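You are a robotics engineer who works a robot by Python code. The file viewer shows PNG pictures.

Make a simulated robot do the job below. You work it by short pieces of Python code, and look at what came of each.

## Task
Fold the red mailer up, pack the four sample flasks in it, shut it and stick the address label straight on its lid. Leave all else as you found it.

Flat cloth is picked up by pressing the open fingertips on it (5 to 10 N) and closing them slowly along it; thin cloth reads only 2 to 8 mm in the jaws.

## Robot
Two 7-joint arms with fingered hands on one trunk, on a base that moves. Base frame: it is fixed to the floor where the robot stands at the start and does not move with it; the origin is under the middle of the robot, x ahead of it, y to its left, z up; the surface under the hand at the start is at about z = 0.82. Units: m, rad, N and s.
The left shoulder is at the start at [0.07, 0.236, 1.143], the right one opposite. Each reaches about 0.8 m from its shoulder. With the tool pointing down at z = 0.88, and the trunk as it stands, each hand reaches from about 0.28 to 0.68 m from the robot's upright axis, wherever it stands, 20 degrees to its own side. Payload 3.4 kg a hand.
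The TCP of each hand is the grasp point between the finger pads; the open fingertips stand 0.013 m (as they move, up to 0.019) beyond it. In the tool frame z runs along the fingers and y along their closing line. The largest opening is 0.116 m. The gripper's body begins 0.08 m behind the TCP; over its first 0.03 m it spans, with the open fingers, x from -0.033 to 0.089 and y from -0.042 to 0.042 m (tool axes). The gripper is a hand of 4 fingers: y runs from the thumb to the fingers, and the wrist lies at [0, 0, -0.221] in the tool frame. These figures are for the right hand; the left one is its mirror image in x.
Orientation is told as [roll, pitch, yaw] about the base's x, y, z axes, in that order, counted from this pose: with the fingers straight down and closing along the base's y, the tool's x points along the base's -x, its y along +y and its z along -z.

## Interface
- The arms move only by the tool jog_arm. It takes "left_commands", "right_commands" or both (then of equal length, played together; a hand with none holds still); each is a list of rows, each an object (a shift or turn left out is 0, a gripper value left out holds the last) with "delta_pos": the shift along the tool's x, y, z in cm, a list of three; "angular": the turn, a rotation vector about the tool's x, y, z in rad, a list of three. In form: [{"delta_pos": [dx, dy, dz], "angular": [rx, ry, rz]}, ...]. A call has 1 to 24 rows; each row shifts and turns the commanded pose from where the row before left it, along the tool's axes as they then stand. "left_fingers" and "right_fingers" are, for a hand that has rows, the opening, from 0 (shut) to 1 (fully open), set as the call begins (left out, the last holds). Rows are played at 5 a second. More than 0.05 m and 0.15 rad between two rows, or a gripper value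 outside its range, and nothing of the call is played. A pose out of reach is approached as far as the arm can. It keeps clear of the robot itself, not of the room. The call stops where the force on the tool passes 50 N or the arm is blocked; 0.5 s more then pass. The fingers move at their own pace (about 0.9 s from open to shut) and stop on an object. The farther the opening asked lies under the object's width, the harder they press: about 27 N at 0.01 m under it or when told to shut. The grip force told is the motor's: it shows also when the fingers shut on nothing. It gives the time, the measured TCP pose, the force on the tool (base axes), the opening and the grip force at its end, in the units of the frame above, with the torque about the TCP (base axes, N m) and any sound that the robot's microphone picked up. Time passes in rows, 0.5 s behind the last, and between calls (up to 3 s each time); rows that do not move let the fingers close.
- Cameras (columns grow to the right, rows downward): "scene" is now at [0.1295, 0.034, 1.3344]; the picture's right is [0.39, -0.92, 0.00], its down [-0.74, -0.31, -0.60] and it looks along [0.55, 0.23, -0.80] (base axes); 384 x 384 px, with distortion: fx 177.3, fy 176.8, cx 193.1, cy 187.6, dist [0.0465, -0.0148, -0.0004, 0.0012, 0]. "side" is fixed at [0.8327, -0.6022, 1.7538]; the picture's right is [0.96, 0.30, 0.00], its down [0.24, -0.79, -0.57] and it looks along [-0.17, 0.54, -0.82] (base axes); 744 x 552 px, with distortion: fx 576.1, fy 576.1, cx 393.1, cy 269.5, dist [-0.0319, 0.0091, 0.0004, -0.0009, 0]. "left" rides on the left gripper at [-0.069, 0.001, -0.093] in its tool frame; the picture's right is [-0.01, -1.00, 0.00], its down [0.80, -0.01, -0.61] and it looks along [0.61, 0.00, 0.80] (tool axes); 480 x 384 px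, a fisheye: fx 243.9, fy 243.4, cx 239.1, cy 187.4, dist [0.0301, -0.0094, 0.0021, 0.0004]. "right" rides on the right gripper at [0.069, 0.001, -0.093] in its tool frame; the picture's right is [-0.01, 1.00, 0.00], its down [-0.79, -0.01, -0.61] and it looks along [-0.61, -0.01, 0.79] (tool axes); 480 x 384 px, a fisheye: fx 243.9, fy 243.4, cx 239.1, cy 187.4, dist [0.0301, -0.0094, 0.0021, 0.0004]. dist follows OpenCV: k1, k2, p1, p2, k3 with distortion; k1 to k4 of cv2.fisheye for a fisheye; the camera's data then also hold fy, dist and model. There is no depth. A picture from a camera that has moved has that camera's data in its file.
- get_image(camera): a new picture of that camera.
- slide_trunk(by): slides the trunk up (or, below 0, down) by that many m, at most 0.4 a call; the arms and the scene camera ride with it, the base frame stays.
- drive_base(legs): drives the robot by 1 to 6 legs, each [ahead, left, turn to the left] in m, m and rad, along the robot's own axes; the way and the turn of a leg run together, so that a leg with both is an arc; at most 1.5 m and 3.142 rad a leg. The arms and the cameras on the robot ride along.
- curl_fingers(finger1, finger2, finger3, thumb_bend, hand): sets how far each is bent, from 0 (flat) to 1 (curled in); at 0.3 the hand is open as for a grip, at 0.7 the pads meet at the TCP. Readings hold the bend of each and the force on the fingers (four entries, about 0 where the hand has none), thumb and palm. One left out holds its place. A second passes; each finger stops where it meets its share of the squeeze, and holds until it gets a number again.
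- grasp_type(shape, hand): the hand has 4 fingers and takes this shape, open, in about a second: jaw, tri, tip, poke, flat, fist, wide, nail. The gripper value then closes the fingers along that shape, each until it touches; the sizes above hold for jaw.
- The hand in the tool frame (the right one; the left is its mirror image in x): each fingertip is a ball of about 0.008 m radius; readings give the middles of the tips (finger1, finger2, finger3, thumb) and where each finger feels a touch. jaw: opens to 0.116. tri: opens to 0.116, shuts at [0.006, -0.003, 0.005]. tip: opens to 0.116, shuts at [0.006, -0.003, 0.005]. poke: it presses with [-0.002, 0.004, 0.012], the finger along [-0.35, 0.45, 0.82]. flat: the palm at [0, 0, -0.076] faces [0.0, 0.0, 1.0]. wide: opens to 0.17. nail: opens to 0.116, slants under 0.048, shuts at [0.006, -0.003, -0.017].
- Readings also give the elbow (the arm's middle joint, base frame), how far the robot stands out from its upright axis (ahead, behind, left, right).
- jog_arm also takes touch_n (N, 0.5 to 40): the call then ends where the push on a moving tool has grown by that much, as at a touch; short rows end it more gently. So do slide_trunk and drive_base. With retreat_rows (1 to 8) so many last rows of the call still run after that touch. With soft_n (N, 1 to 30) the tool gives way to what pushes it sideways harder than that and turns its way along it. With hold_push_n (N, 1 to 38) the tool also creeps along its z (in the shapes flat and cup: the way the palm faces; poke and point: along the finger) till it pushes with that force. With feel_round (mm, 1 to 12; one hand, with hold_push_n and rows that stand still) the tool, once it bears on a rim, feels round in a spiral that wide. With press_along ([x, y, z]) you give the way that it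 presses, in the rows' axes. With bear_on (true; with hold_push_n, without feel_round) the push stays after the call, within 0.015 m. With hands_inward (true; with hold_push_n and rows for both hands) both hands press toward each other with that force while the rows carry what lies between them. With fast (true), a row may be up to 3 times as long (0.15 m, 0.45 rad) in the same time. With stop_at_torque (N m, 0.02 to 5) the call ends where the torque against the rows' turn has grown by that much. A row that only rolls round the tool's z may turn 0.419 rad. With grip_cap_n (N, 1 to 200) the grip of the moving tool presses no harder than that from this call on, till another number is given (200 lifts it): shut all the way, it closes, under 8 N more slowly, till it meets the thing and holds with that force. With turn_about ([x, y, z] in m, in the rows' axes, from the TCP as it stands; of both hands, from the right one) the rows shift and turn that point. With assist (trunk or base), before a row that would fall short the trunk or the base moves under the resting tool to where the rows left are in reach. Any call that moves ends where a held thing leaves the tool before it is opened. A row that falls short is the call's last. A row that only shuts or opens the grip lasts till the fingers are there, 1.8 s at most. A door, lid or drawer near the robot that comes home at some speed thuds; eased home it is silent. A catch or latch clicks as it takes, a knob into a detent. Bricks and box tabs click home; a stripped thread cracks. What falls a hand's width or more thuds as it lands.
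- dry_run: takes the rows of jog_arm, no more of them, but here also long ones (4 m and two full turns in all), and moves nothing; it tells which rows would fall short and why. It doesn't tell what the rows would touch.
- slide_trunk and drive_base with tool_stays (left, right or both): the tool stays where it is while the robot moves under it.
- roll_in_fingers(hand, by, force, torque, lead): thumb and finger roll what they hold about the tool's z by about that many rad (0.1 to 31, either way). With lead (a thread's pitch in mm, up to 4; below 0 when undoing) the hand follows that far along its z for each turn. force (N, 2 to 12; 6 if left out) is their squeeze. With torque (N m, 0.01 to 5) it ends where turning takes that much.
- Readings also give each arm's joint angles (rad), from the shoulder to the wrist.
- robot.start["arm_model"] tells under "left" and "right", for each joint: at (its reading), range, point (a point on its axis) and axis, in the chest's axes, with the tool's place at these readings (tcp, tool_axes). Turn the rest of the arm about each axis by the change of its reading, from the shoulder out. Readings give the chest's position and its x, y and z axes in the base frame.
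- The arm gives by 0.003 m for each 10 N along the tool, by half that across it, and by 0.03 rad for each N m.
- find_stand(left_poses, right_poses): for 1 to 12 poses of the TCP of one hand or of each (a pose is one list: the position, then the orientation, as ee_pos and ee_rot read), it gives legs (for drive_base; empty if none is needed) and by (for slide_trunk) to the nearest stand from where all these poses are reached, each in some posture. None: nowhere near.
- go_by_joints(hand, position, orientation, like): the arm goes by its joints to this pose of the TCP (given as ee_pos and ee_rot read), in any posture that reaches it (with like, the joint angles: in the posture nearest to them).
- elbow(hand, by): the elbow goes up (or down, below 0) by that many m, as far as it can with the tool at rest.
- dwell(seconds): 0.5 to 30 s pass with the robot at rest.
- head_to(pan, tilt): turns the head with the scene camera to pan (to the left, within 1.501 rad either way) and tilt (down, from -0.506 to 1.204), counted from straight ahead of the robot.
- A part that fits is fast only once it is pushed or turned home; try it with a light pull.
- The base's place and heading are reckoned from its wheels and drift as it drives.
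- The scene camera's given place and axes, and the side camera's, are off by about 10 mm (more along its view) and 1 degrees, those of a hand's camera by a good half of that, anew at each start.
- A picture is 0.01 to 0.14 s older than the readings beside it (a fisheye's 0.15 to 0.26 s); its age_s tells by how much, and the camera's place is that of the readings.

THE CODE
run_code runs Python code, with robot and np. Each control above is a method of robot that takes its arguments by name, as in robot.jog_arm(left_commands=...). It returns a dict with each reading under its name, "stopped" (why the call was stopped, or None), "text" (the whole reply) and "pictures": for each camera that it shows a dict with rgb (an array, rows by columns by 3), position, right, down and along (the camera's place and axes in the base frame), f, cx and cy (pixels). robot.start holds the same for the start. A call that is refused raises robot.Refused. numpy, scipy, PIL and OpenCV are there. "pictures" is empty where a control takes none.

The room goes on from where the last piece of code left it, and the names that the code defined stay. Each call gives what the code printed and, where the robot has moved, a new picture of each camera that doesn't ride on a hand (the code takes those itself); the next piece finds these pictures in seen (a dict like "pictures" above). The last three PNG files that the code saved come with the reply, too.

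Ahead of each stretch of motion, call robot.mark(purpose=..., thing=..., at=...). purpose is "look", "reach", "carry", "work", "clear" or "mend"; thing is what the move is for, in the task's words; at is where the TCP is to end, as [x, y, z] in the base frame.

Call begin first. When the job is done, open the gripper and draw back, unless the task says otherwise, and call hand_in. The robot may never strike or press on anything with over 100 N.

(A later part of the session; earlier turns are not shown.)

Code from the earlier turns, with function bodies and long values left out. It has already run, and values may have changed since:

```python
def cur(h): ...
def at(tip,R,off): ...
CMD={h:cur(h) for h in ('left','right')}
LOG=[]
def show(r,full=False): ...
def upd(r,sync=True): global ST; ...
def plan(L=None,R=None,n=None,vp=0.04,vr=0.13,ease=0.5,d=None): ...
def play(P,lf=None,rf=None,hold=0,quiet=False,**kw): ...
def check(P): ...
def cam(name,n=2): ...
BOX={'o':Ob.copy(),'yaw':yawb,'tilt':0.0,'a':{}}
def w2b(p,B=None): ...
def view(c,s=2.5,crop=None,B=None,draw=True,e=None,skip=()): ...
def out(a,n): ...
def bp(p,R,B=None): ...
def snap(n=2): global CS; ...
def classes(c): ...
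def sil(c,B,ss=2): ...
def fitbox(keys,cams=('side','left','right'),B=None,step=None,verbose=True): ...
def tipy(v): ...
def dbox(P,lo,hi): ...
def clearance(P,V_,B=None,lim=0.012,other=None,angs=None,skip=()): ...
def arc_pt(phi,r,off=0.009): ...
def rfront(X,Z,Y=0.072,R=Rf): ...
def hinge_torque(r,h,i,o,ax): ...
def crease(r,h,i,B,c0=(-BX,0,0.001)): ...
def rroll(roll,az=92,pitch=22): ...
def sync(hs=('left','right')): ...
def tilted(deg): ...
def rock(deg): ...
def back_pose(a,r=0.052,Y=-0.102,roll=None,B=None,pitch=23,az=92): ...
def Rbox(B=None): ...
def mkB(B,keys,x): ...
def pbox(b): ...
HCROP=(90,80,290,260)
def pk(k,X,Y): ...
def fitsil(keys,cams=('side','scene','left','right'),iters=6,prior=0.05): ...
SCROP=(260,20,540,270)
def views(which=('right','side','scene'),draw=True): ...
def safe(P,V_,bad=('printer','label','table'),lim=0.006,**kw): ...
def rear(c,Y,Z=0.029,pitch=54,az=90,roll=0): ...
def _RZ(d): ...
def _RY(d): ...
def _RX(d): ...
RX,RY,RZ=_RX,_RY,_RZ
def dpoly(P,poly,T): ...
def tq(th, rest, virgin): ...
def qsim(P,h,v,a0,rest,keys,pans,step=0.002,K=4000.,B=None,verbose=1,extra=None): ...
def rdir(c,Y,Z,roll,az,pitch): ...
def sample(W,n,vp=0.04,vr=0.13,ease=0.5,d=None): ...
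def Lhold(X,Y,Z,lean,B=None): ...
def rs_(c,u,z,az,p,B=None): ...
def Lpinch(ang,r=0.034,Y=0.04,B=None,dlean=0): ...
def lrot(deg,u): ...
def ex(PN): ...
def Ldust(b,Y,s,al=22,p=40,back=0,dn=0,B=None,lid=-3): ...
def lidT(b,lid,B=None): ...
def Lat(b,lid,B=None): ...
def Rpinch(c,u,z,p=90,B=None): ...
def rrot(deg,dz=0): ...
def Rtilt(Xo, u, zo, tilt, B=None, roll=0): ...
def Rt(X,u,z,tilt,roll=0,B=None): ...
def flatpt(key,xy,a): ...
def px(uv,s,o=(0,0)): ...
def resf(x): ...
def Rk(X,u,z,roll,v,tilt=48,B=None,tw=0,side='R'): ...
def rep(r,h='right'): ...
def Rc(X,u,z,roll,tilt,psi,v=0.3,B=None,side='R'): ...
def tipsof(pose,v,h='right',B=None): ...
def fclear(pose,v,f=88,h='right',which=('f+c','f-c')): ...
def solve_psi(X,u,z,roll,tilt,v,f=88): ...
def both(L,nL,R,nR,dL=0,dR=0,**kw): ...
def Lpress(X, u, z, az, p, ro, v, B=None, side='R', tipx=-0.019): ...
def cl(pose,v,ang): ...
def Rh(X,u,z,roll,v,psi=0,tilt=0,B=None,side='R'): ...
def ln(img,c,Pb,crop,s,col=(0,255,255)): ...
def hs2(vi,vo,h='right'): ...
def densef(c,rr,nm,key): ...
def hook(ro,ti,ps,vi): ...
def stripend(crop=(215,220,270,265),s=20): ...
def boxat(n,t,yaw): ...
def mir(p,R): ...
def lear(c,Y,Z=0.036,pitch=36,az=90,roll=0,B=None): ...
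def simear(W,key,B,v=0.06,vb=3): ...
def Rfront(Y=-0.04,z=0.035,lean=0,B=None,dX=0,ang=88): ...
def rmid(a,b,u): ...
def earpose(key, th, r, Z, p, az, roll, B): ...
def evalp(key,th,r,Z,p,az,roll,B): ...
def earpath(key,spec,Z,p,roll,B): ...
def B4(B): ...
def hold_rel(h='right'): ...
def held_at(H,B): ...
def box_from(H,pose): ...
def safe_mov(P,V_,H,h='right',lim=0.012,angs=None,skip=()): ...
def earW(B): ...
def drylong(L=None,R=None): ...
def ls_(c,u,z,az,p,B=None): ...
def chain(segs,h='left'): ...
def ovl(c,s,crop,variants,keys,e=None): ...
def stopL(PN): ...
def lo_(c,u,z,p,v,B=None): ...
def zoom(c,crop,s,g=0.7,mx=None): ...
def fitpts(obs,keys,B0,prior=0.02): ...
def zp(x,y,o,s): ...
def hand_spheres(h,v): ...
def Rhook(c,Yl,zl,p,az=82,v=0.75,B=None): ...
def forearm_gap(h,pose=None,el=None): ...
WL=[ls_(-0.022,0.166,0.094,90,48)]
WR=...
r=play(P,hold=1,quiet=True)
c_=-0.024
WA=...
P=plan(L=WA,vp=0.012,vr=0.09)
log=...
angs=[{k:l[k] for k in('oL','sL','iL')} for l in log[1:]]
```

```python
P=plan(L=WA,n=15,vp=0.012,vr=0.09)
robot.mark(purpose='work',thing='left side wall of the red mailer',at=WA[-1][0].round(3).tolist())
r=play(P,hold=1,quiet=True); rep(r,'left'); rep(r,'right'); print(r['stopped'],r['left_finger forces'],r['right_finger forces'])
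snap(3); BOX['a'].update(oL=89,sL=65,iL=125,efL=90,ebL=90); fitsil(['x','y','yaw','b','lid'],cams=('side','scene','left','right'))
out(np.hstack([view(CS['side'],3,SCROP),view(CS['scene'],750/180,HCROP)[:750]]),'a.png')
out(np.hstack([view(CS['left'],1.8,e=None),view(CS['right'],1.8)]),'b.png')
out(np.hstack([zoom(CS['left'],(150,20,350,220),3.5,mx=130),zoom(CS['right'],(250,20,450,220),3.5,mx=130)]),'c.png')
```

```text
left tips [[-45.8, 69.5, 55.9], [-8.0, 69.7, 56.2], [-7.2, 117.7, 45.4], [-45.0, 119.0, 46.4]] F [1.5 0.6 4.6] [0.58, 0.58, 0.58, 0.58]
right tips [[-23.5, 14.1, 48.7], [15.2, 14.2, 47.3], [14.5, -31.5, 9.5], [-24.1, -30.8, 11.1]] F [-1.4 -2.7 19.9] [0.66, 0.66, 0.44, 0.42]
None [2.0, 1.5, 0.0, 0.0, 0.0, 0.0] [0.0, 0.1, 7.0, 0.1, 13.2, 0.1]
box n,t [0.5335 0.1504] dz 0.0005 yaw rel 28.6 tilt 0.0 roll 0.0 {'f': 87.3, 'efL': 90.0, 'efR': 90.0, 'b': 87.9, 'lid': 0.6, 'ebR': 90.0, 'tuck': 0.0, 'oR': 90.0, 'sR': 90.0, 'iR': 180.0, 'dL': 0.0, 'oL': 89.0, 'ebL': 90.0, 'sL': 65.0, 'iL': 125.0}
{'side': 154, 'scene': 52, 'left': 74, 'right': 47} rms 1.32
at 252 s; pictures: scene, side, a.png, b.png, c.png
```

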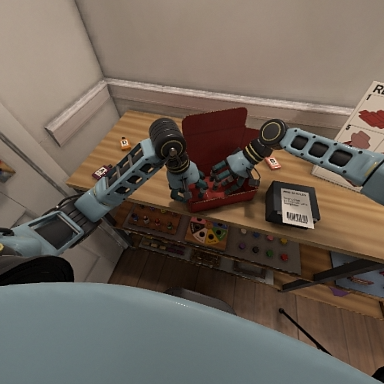

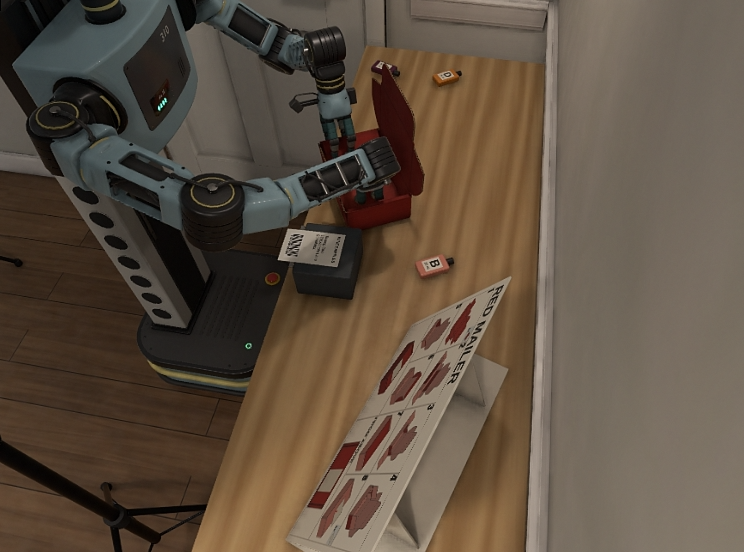

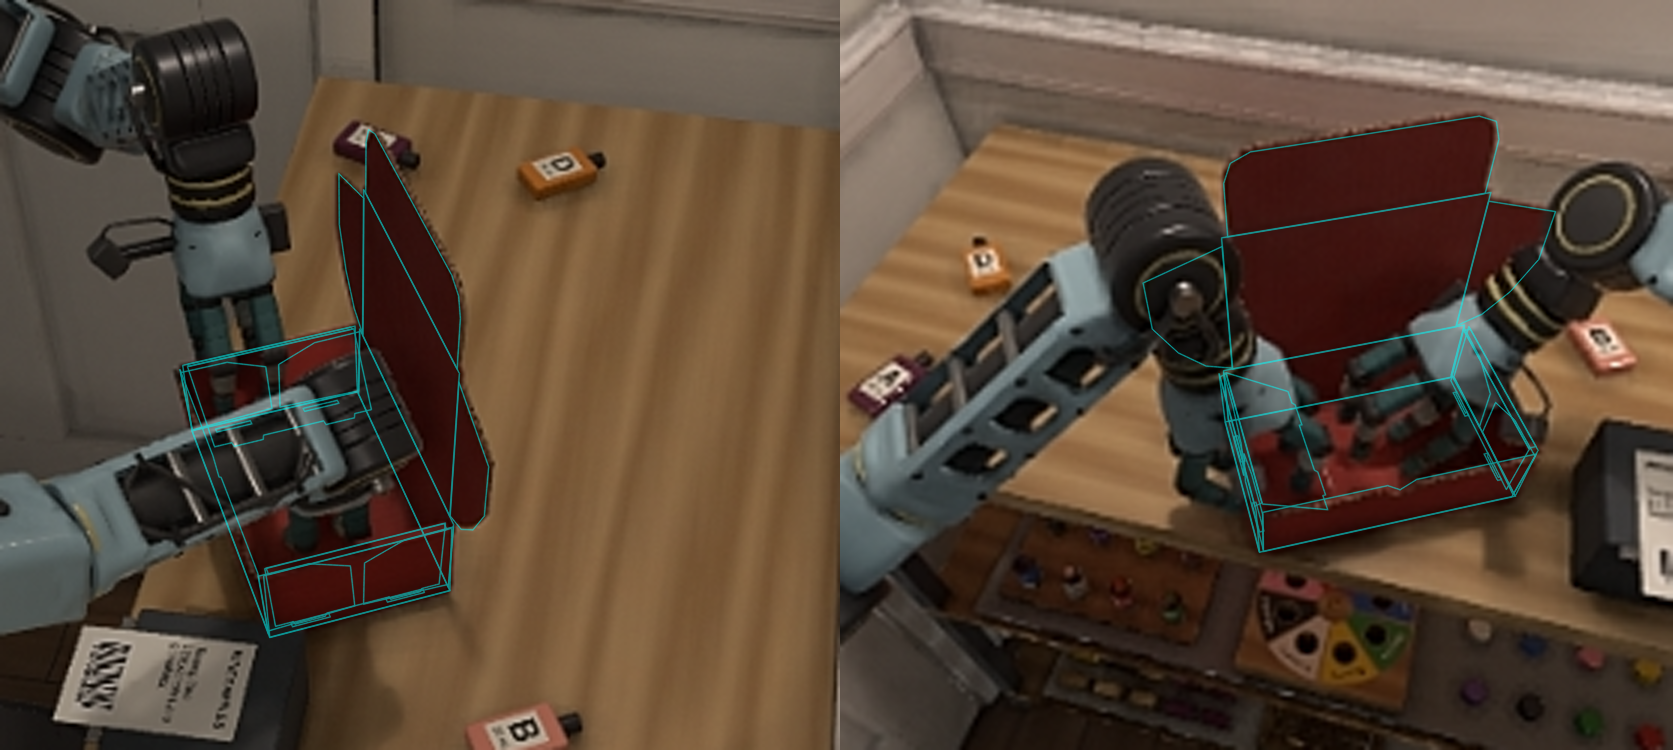

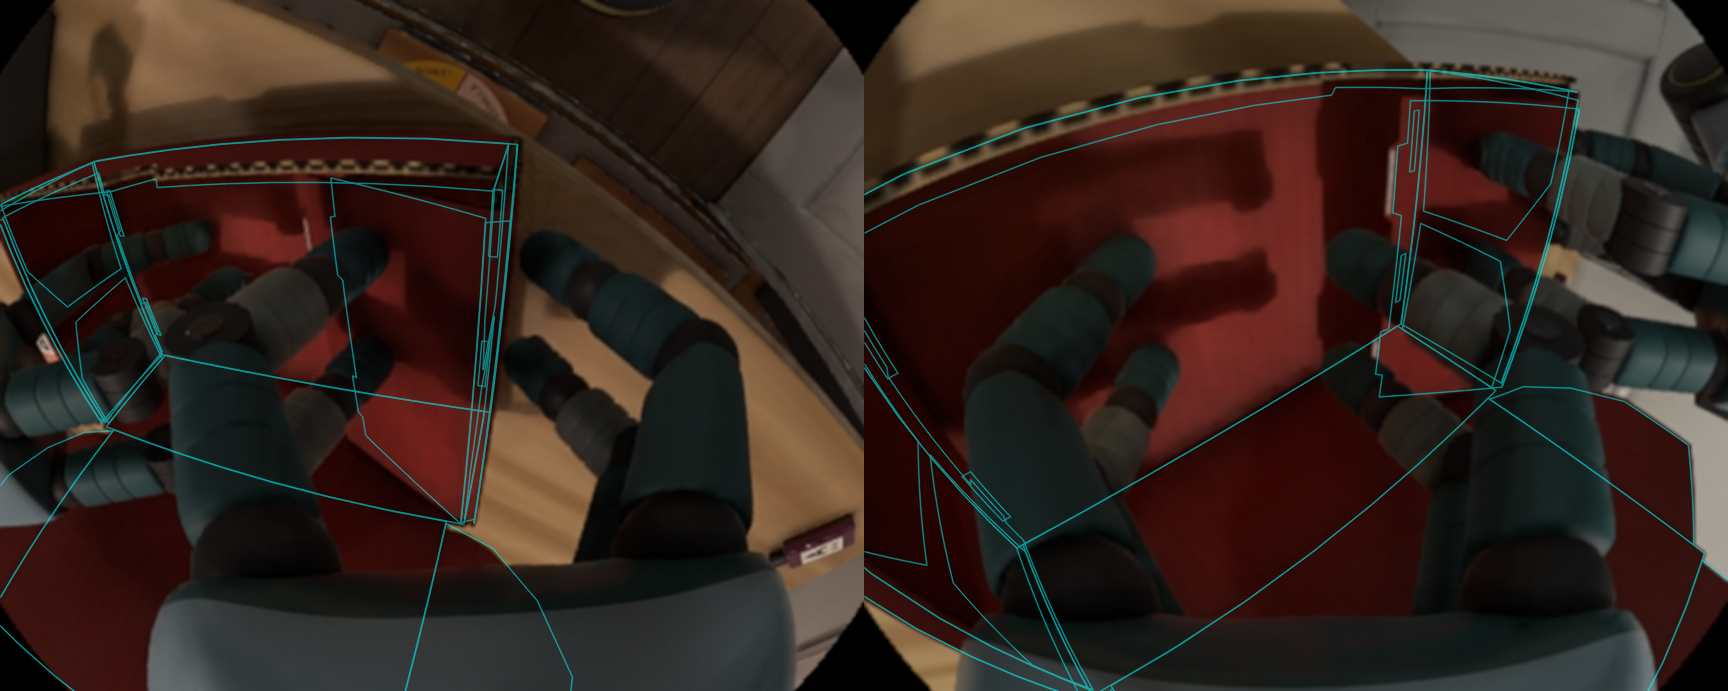

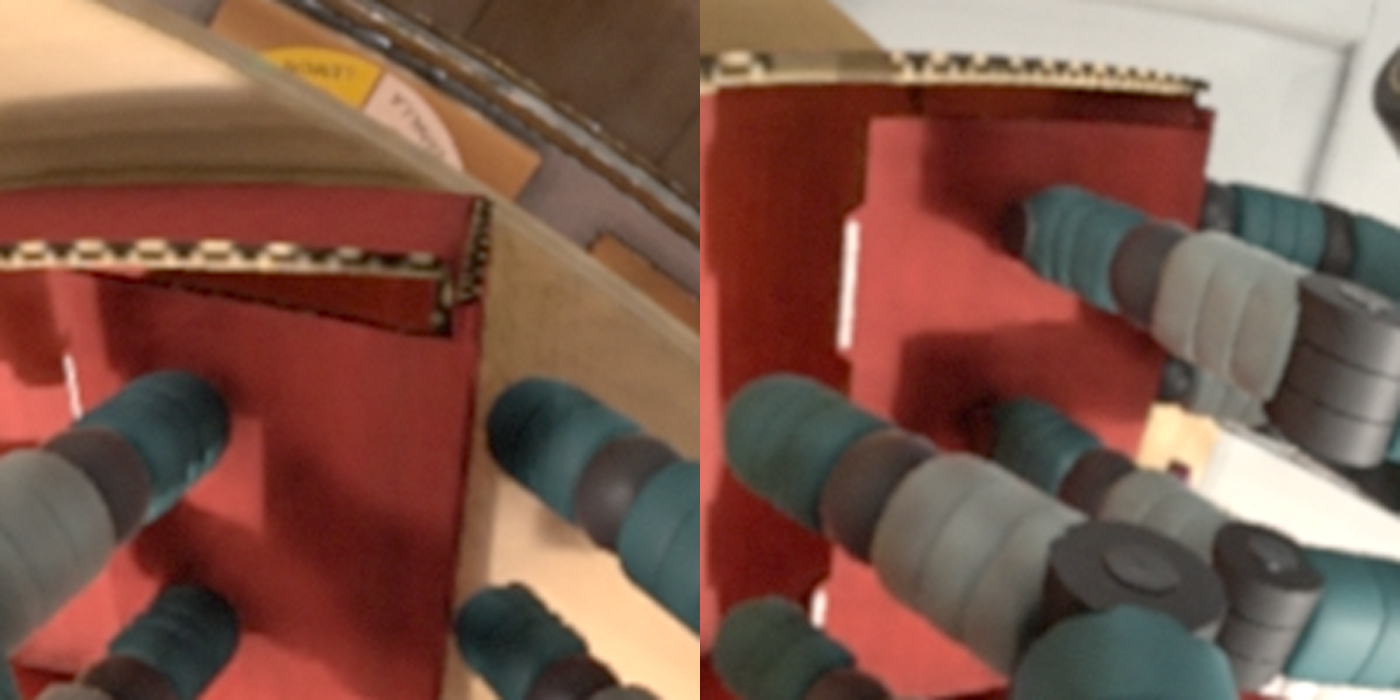

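```python
WB=[lo_(c_,0.118,0.031,84,0.3),lo_(c_,0.121,0.022,88,0.3),lo_(c_,0.129,0.018,89,0.3)]
P=plan(L=WB,n=7)
safe(P,{'left':0.3,'right':(0.1,0.7)},skip=('efL','ebL','oL','sL','iL'),show=0.012)
r=play(P,hold=1,quiet=True); rep(r,'left'); rep(r,'right'); print(r['stopped'],r['left_finger forces'],r['right_finger forces'])
snap(3); BOX['a'].update(oL=89,sL=80,iL=160); fitsil(['x','y','yaw','b','lid'],cams=('side','scene','left','right'))
out(np.hstack([view(CS['left'],1.8,e=None),view(CS['right'],1.8)]),'b.png')
out(np.hstack([zoom(CS['left'],(150,20,350,220),3.5,mx=130),zoom(CS['right'],(250,20,450,220),3.5,mx=130)]),'c.png')
```

```text
{'hands': (0.012, 3, 'f+cmid', 'f+cmid'), 'l table:f+ctip': (0.0114, 6), 'l table:f-ctip': (0.0105, 6), 'l table:f+otip': (0.0114, 6), 'l table:f-otip': (0.0105, 6), 'l base:f+ctip': (0.0089, 6), 'l base:f+otip': (0.0089, 6)}
left tips [[-42.3, 67.5, 29.7], [-4.1, 67.5, 31.4], [-3.2, 117.8, 26.3], [-41.0, 119.0, 27.4]] F [-1.1 -1.5  2. ] [0.58, 0.58, 0.58, 0.58]
right tips [[-24.9, 14.1, 48.7], [13.8, 14.2, 47.3], [13.1, -31.5, 9.5], [-25.5, -30.7, 11.1]] F [-0.9 -1.9 20.3] [0.66, 0.66, 0.44, 0.42]
None [1.7, 0.9, 0.0, 0.1, 0.1, 0.0] [0.0, 0.0, 6.8, 0.1, 13.1, 0.1]
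box n,t [0.5308 0.1482] dz 0.0005 yaw rel 28.7 tilt 0.0 roll 0.0 {'f': 87.3, 'efL': 90.0, 'efR': 90.0, 'b': 84.8, 'lid': 3.8, 'ebR': 90.0, 'tuck': 0.0, 'oR': 90.0, 'sR': 90.0, 'iR': 180.0, 'dL': 0.0, 'oL': 89.0, 'ebL': 90.0, 'sL': 80.0, 'iL': 160.0}
{'side': 148, 'scene': 48, 'left': 40, 'right': 39} rms 1.35
at 254 s; pictures: scene, side, b.png, c.png
```

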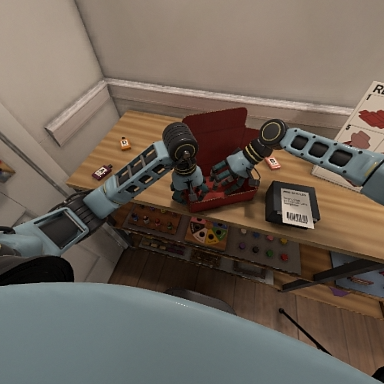

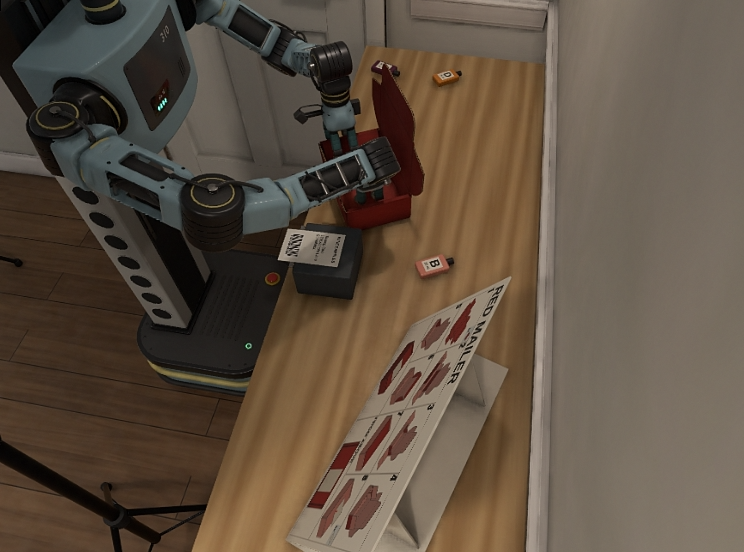

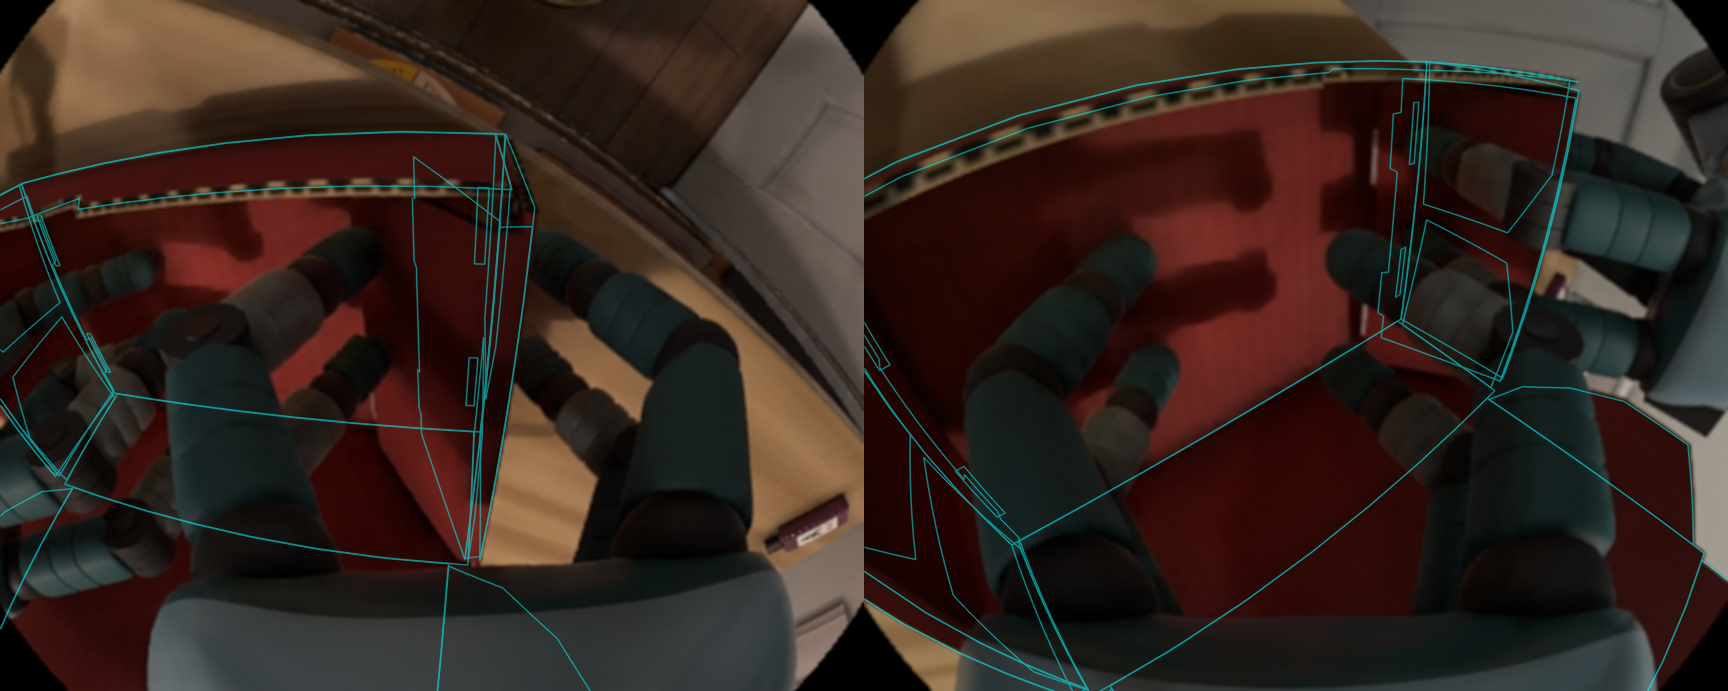

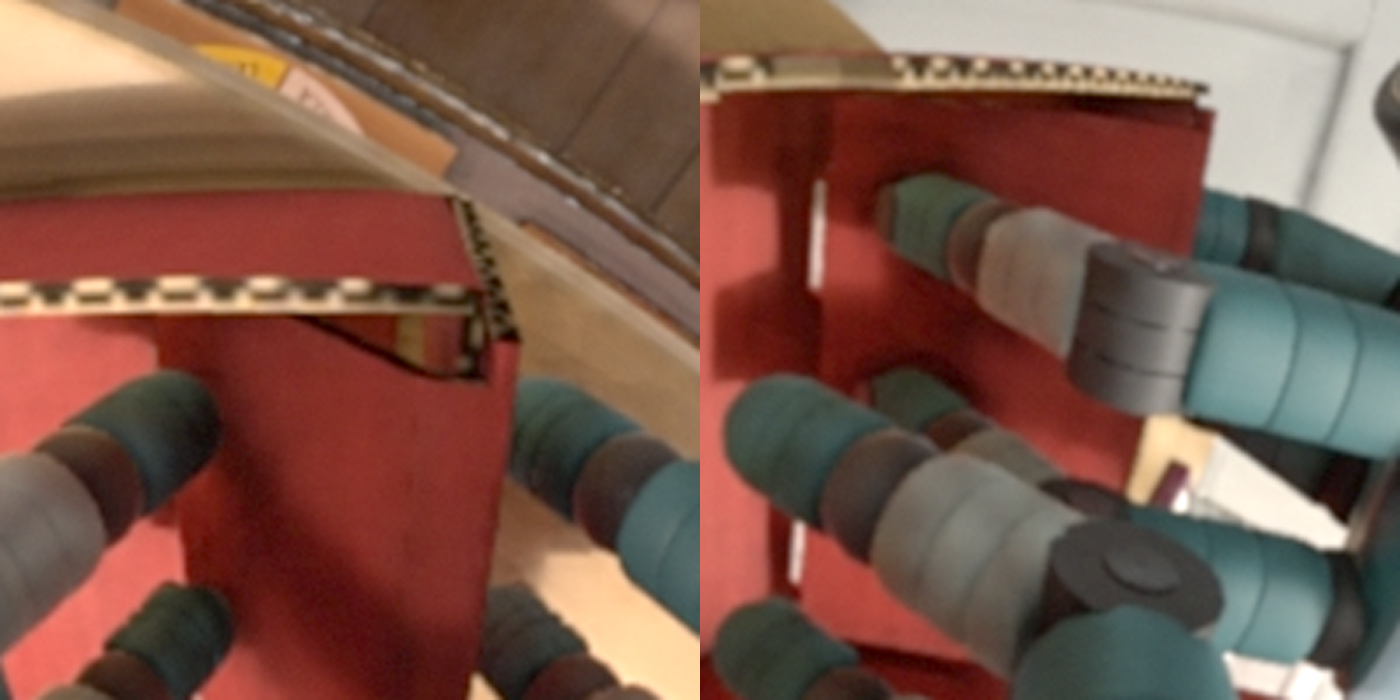

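```python
print(r['text']); print(w2b(CMD['left'][0]),w2b(cur('left')[0]))
```

```text
t: 253.7
left_ee_pos: [0.4384, 0.2767, 0.8553]
left_ee_rot: [0.092, 0.0, -2.531]
left_wrist_force: [0.0, -1.9, 2.0]
left_moment: [-0.03, -0.01, 0.0]
left_finger_gap: 0.0356
left_grasp_force: 0.1
left_shape: jaw
left_bend: [0.58, 0.58, 0.58, 0.58]
left_finger forces: [1.7, 0.9, 0.0, 0.1, 0.1, 0.0]
left_fingertips: [[-0.0193, 0.0261, 0.0062], [0.0189, 0.0258, 0.0045], [0.0193, -0.0247, 0.005], [-0.0185, -0.0254, 0.0038]]
left_touch: [[-0.019, 0.0193, 0.0075], [0.0186, 0.0204, 0.0076], -, -]
left_joint angles: [0.59, 0.401, -0.696, 1.986, -2.346, 2.012, 3.007]
left_elbow: [0.2266, 0.4803, 0.9394]
left hand out of reach, approached as far as the arm can: row 6 (row 6: joint 6, 7 at its end (1 is at the shoulder); short by 0.005 m and 0.035 rad)
right_ee_pos: [0.5069, 0.2104, 0.8646]
right_ee_rot: [0.68, -0.006, 0.6]
right_wrist_force: [0.4, -2.1, 20.3]
right_moment: [-0.7, -0.25, -0.02]
right_finger_gap: 0.0442
right_grasp_force: 9.6
right_shape: fingers
right_bend: [0.66, 0.66, 0.44, 0.42]
right_finger forces: [0.0, 0.0, 6.8, 0.1, 13.1, 0.1]
right_fingertips: [[0.0196, 0.0144, 0.0039], [-0.0191, 0.0141, 0.0057], [-0.0191, -0.0452, 0.0064], [0.0195, -0.0441, 0.0049]]
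right_touch: [-, -, [-0.0172, -0.0499, 0.0141], [0.0205, -0.0499, 0.0129]]
right_joint angles: [1.422, 0.382, -1.682, 1.258, 2.169, -1.15, -1.374]
right_elbow: [0.4023, -0.142, 1.1011]
left joints allow a turn about the tool's z of: [6.283, 0.0]
trunk travel left (down, up): [-0.649, 0.291]
robot x, y, heading: [0.0325, 0.1302, 0.122]
stands out: [0.597, 0.263, 0.396, 0.381]
chest position: [0.0366, 0.1264, 1.1435]
chest axes: [[0.9924, 0.1229, -0.0004], [-0.1229, 0.9924, 0.0007], [0.0004, -0.0006, 1.0]]
head pan, tilt: [0.25, 0.951]
[-0.02042617  0.10436072  0.02344253] [-0.01918227  0.09450363  0.0335    ]
at 254 s; pictures: none, as the robot has not moved
```

```python
robot.mark(purpose='mend',thing='left arm posture at the side wall',at=cur('left')[0].round(3).tolist())
r=upd(robot.elbow(hand='left',by=0.22),False); show(r); rep(r,'left')
print(w2b(cur('left')[0]))
d=robot.dry_run(left_commands=[{'delta_pos':[0,0,0]}]); print(d['text'])
```

```text
t: 254.4
left_ee_pos: [0.4384, 0.2768, 0.8552]
left_ee_rot: [0.092, -0.002, -2.531]
left_wrist_force: [0.6, -1.7, 2.4]
left_finger_gap: 0.0349
left_grasp_force: 0.2
left_finger forces: [1.7, 0.5, 0.0, 0.0, 0.1, 0.1]
left_touch: [[-0.0194, 0.0201, 0.0082], [0.0179, 0.0186, 0.0081], -, -]
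left_joint angles: [0.59, 0.401, -0.695, 1.986, -2.344, 2.012, 3.007]
left_elbow: [0.2266, 0.4803, 0.9394]
left hand out of reach, approached as far as the arm can: row 1
right_ee_pos: [0.5069, 0.2104, 0.8646]
right_ee_rot: [0.68, -0.006, 0.6]
right_wrist_force: [0.3, -3.0, 20.3]
right_finger_gap: 0.0442
right_grasp_force: 9.8
right_finger forces: [0.1, 0.0, 7.0, 0.1, 13.2, 0.0]
right_touch: [-, -, [-0.0177, -0.0506, 0.0141], [0.0204, -0.0502, 0.0123]]
right_joint angles: [1.422, 0.382, -1.682, 1.258, 2.169, -1.15, -1.374]
right_elbow: [0.4023, -0.142, 1.1011]
left tips [[-39.0, 69.3, 30.8], [-0.5, 68.3, 31.3], [0.4, 118.5, 26.1], [-37.3, 119.7, 27.3]] F [-0.5 -1.7  2.4] [0.58, 0.58, 0.58, 0.58]
[-0.01912398  0.09458489  0.0334    ]
every row is in reach
left fingertips at the last pose, as now bent (base frame): [[0.437, 0.246, 0.852], [0.468, 0.267, 0.852], [0.439, 0.309, 0.848], [0.408, 0.288, 0.848]]
at 254 s; pictures: scene, side
```

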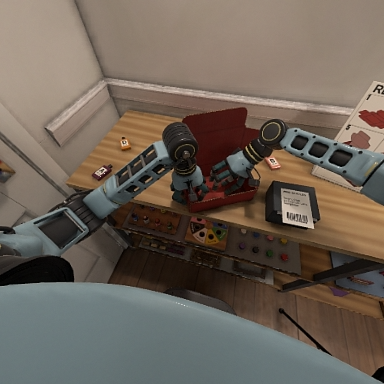

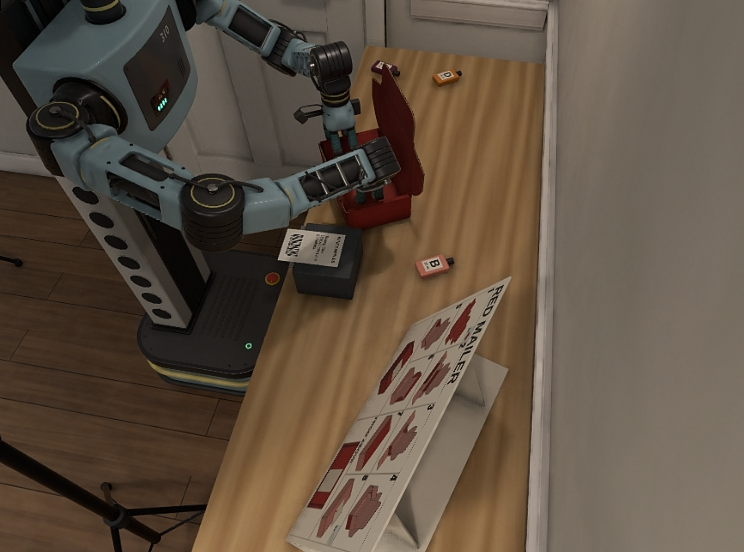

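```python
AM=robot.start['arm_model']; print({k:(v if k!='left' else None) for k,v in AM.items() if k not in('left','right')}); print(AM['left'])
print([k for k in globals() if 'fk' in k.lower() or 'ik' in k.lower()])
for l in LOG[-16:]: print(l['t'],l['left_joint angles'],l['left_elbow'])
```

```text
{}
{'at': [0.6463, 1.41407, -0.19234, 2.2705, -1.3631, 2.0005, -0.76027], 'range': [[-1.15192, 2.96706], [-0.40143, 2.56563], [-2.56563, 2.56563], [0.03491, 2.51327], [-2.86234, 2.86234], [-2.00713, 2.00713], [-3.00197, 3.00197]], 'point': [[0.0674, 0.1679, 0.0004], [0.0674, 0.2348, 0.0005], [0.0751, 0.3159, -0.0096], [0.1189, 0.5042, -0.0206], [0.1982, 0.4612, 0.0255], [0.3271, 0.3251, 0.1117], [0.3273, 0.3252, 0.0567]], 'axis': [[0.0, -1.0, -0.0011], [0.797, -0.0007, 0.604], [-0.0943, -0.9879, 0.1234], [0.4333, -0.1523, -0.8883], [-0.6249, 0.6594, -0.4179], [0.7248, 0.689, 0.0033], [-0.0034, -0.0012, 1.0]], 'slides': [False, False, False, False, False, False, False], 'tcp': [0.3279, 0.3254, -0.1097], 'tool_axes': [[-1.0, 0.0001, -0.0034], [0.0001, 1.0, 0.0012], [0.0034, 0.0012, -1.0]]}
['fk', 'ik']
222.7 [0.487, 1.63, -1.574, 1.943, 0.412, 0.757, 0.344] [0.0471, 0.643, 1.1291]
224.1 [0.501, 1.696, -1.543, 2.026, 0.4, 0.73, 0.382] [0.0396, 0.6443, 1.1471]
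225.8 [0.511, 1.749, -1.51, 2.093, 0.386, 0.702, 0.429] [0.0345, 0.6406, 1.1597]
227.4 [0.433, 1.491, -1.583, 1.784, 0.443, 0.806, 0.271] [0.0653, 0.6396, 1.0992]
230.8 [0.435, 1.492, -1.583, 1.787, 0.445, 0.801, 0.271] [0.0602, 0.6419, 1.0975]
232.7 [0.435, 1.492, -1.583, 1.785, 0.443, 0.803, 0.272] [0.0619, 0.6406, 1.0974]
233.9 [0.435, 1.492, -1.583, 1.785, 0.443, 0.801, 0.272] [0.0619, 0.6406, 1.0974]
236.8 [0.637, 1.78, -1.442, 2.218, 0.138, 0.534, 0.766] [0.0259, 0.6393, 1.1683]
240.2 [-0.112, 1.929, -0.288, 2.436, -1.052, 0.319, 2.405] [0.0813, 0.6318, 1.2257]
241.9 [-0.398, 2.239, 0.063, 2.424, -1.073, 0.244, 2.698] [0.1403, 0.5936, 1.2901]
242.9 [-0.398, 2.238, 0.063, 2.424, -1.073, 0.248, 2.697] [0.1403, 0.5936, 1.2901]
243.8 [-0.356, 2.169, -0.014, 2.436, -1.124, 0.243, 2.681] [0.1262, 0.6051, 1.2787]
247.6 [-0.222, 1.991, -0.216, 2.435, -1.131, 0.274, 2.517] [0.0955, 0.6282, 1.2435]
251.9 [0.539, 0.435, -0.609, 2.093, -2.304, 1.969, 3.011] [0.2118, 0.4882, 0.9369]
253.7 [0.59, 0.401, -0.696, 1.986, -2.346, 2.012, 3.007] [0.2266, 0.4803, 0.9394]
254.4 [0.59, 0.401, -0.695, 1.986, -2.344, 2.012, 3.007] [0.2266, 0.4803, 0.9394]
at 254 s; pictures: none, as the robot has not moved
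```

```python
CMD['left']=cur('left')
BOX.update(boxat(0.5328,0.150,28.6)); BOX['a'].update(b=87.5,lid=1,oL=89,sL=75,iL=145)
def Lp2(c,Y,z,p,tilt=0,tw=0,B=None):
    # left pinch on the left wall: point between the tips; p pitch (lean outward), tilt: body toward the front, tw: twist
    R=RZ(tw)@RY(-tilt)@rroll(0,90,min(p,89.9)); return bp(*mir(*at([c,-Y,z],R,[0,0,0.005])),B)
print(tipsof(Lp2(-0.024,0.1045,0.022,80,10),0.3,'left'))
for p,tilt in((85,0),(80,0),(75,0),(70,0),(85,10),(80,10),(75,10),(80,20),(80,-10)):
    print(p,tilt,end=' '); drylong([Lp2(-0.024,0.1045,0.022,p,tilt)])
```

```text
[[-43, 79, 23], [-6, 79, 30], [-5, 130, 21], [-42, 130, 14]]
85 0 every row is in reach
80 0 every row is in reach
75 0 every row is in reach
70 0 every row is in reach
85 10 every row is in reach
80 10 every row is in reach
75 10 every row is in reach
80 20 every row is in reach
80 -10 every row is in reach
at 254 s; pictures: scene, side
```

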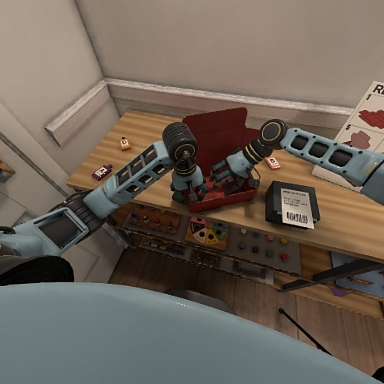

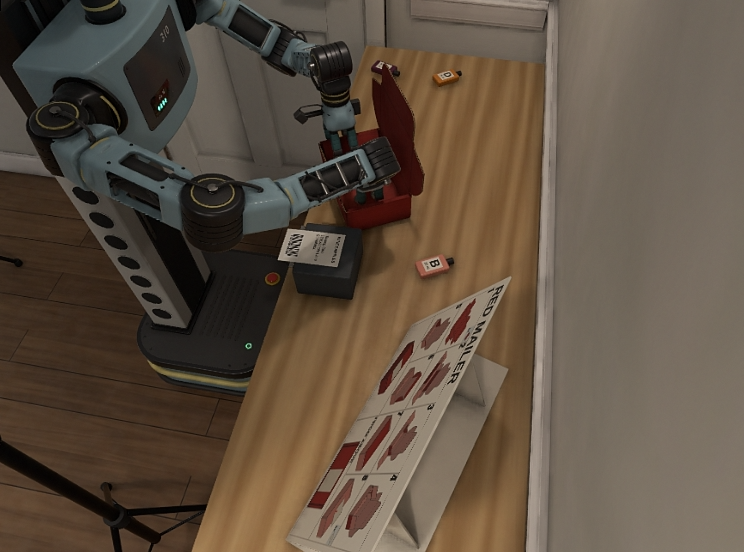

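```python
G=Lp2(-0.021,0.1042,0.021,81,10)
P=plan(L=[G],n=4)
ok=safe(P,{'left':0.3,'right':(0.1,0.7)},skip=('efL','ebL','oL','sL','iL'),show=0.008); print(tipsof(G,0.05,'left'))
robot.mark(purpose='work',thing='left inner wall of the red mailer',at=G[0].round(3).tolist())
r=play(P,quiet=True); rep(r,'left'); print([l for l in r['text'].split('\n') if 'reach' in l],r['left_finger forces'])
if np.linalg.norm(cur('left')[0]-G[0])<0.005:
    r=play({'left':[G]},lf=0.0,hold=1,quiet=True); rep(r,'left'); rep(r,'right'); show(r)
snap(3); BOX['a'].update(oL=90,sL=90,iL=180)
out(np.hstack([view(CS['left'],1.8,e=None),view(CS['right'],1.8)]),'b.png')
out(np.hstack([zoom(CS['left'],(150,20,350,220),3.5,mx=130),zoom(CS['right'],(250,20,450,220),3.5,mx=130)]),'c.png')
```

```text
{'hands': (0.0155, 0, 'f+cmid', 'f+cmid'), 'l table:f-ctip': (0.0063, 3), 'l f:f+cprox': (0.0078, 3)}
[[-40, 93, 19], [-3, 93, 26], [-2, 115, 23], [-39, 115, 16]]
left tips [[-41.0, 78.8, 23.9], [-3.4, 78.3, 31.2], [-2.1, 128.9, 22.7], [-39.5, 129.9, 17.1]] F [-0.4 -0.8  3.1] [0.57, 0.58, 0.58, 0.58]
[] [2.7, 0.0, 0.1, 0.0, 0.1, 0.0]
left tips [[-41.4, 93.8, 21.9], [-3.6, 93.2, 28.7], [-3.0, 113.0, 24.6], [-39.4, 113.4, 18.1]] F [-0.3  0.4  1.4] [0.67, 0.67, 0.71, 0.69]
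right tips [[-23.7, 14.4, 48.9], [15.0, 14.3, 47.5], [13.0, -32.3, 9.3], [-24.4, -32.5, 10.2]] F [-1.5 -3.2 20.2] [0.66, 0.66, 0.44, 0.42]
t: 257.6
left_ee_pos: [0.4303, 0.2878, 0.846]
left_ee_rot: [0.146, 0.178, -2.524]
left_wrist_force: [-4.7, 6.2, 0.9]
left_mean force: [-0.47, 0.1, 1.44]
left_finger_gap: 0.0127
left_grasp_force: 27.4
left_finger forces: [18.9, 19.0, 24.4, 0.1, 21.2, 0.0]
left_touch: [[-0.0192, 0.0087, 0.0014], [0.019, 0.0087, 0.0005], [0.0186, -0.0004, 0.0042], [-0.0177, -0.001, 0.0023]]
left_joint angles: [0.489, 0.49, -0.735, 2.159, -2.531, 1.922, 3.018]
left_elbow: [0.1983, 0.499, 0.9329]
right_ee_pos: [0.5071, 0.2107, 0.8648]
right_ee_rot: [0.677, -0.005, 0.596]
right_wrist_force: [-0.1, -4.5, 20.0]
right_mean force: [0.6, -3.45, 20.23]
right_finger_gap: 0.0448
right_grasp_force: 10.4
right_finger forces: [0.0, 0.0, 7.4, 0.0, 12.8, 0.0]
right_touch: [-, -, [-0.0174, -0.0501, 0.0147], [0.0186, -0.0511, 0.0136]]
right_joint angles: [1.426, 0.384, -1.684, 1.26, 2.168, -1.152, -1.37]
right_elbow: [0.4033, -0.1416, 1.1024]
left joints allow a turn about the tool's z of: [6.283, -0.175]
at 258 s; pictures: scene, side, b.png, c.png
```

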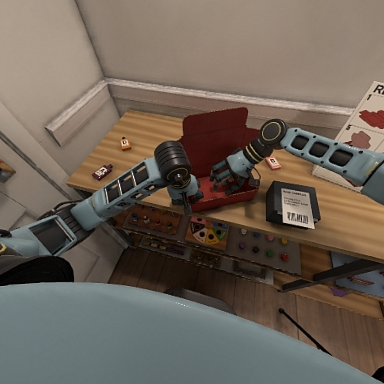

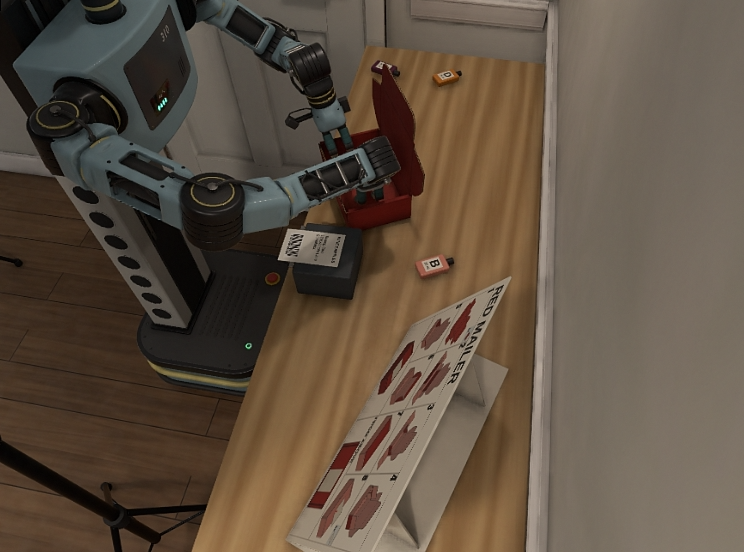

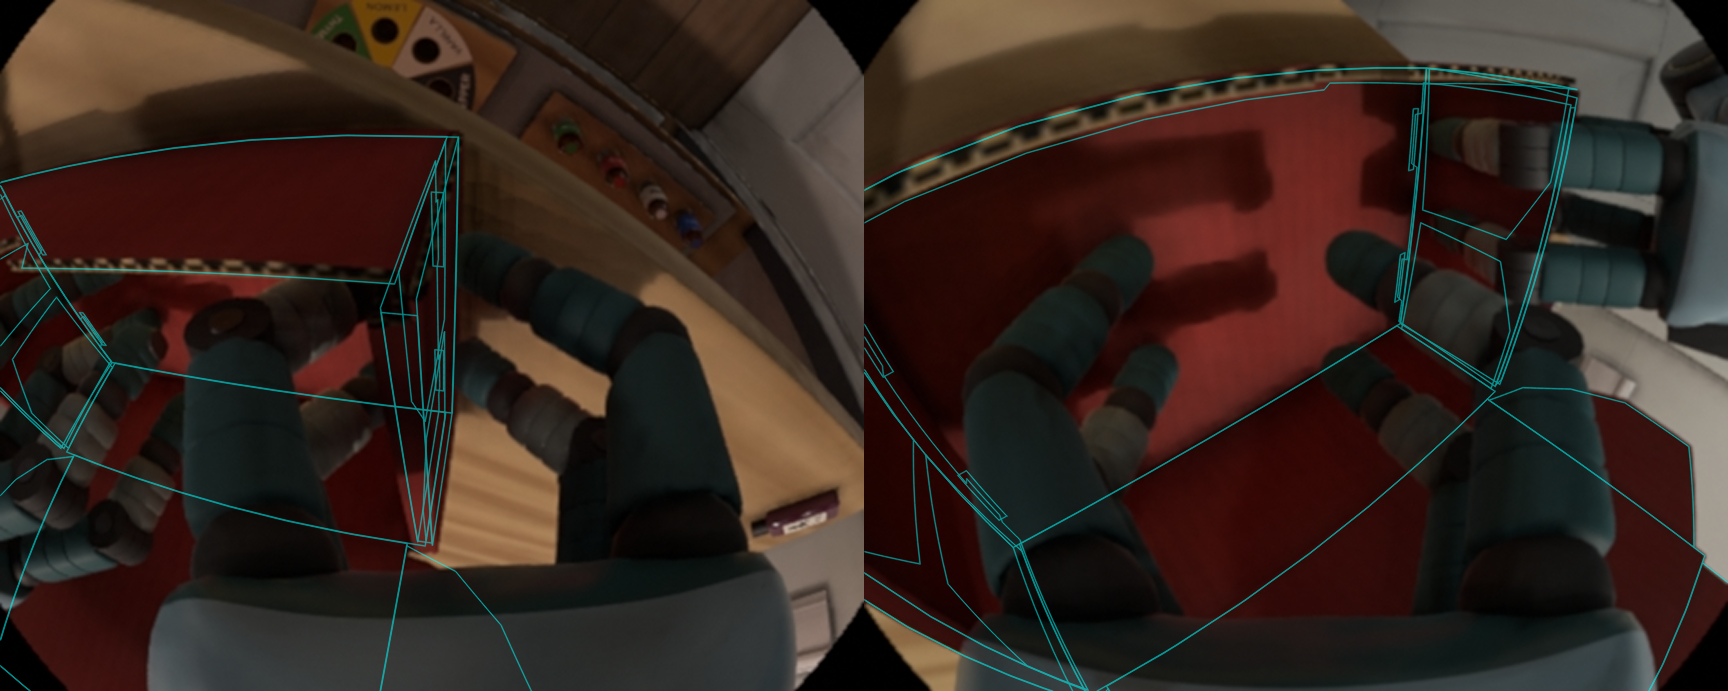

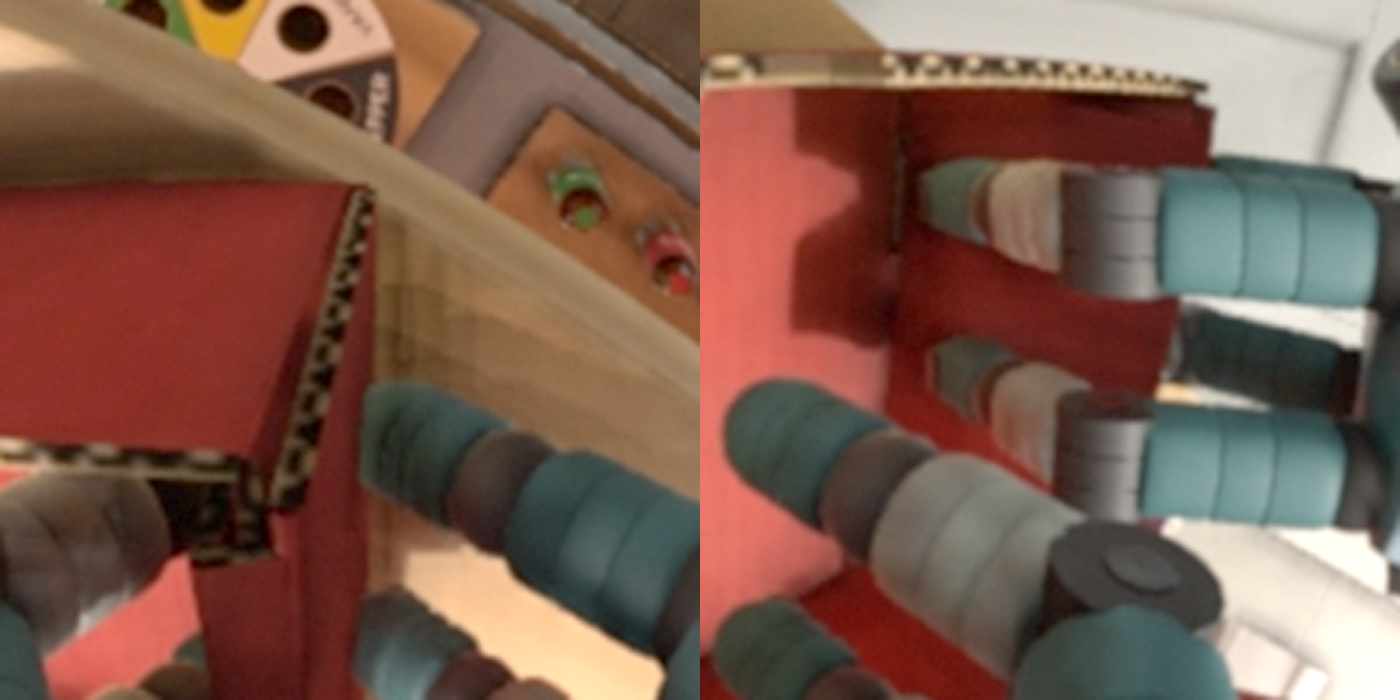

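```python
CS['right']=cam('right',8); CS['left']=cam('left',8)
out(np.hstack([zoom(CS['right'],(285,45,335,105),13,mx=80),zoom(CS['right'],(275,130,325,190),13,mx=80)]),'a.png')
out(np.hstack([zoom(CS['left'],(195,135,255,195),13,mx=70,g=0.6),zoom(CS['left'],(205,255,265,315),13,mx=120,g=0.6)]),'b.png')
print([l for l in r['text'].split('\n') if 'sound' in l or 'click' in l or 'hear' in l], [ (l['t'],k) for l in LOG for k in l if 'sound' in k or 'hear' in k])
```

```text
[] []
at 258 s; pictures: a.png, b.png
```

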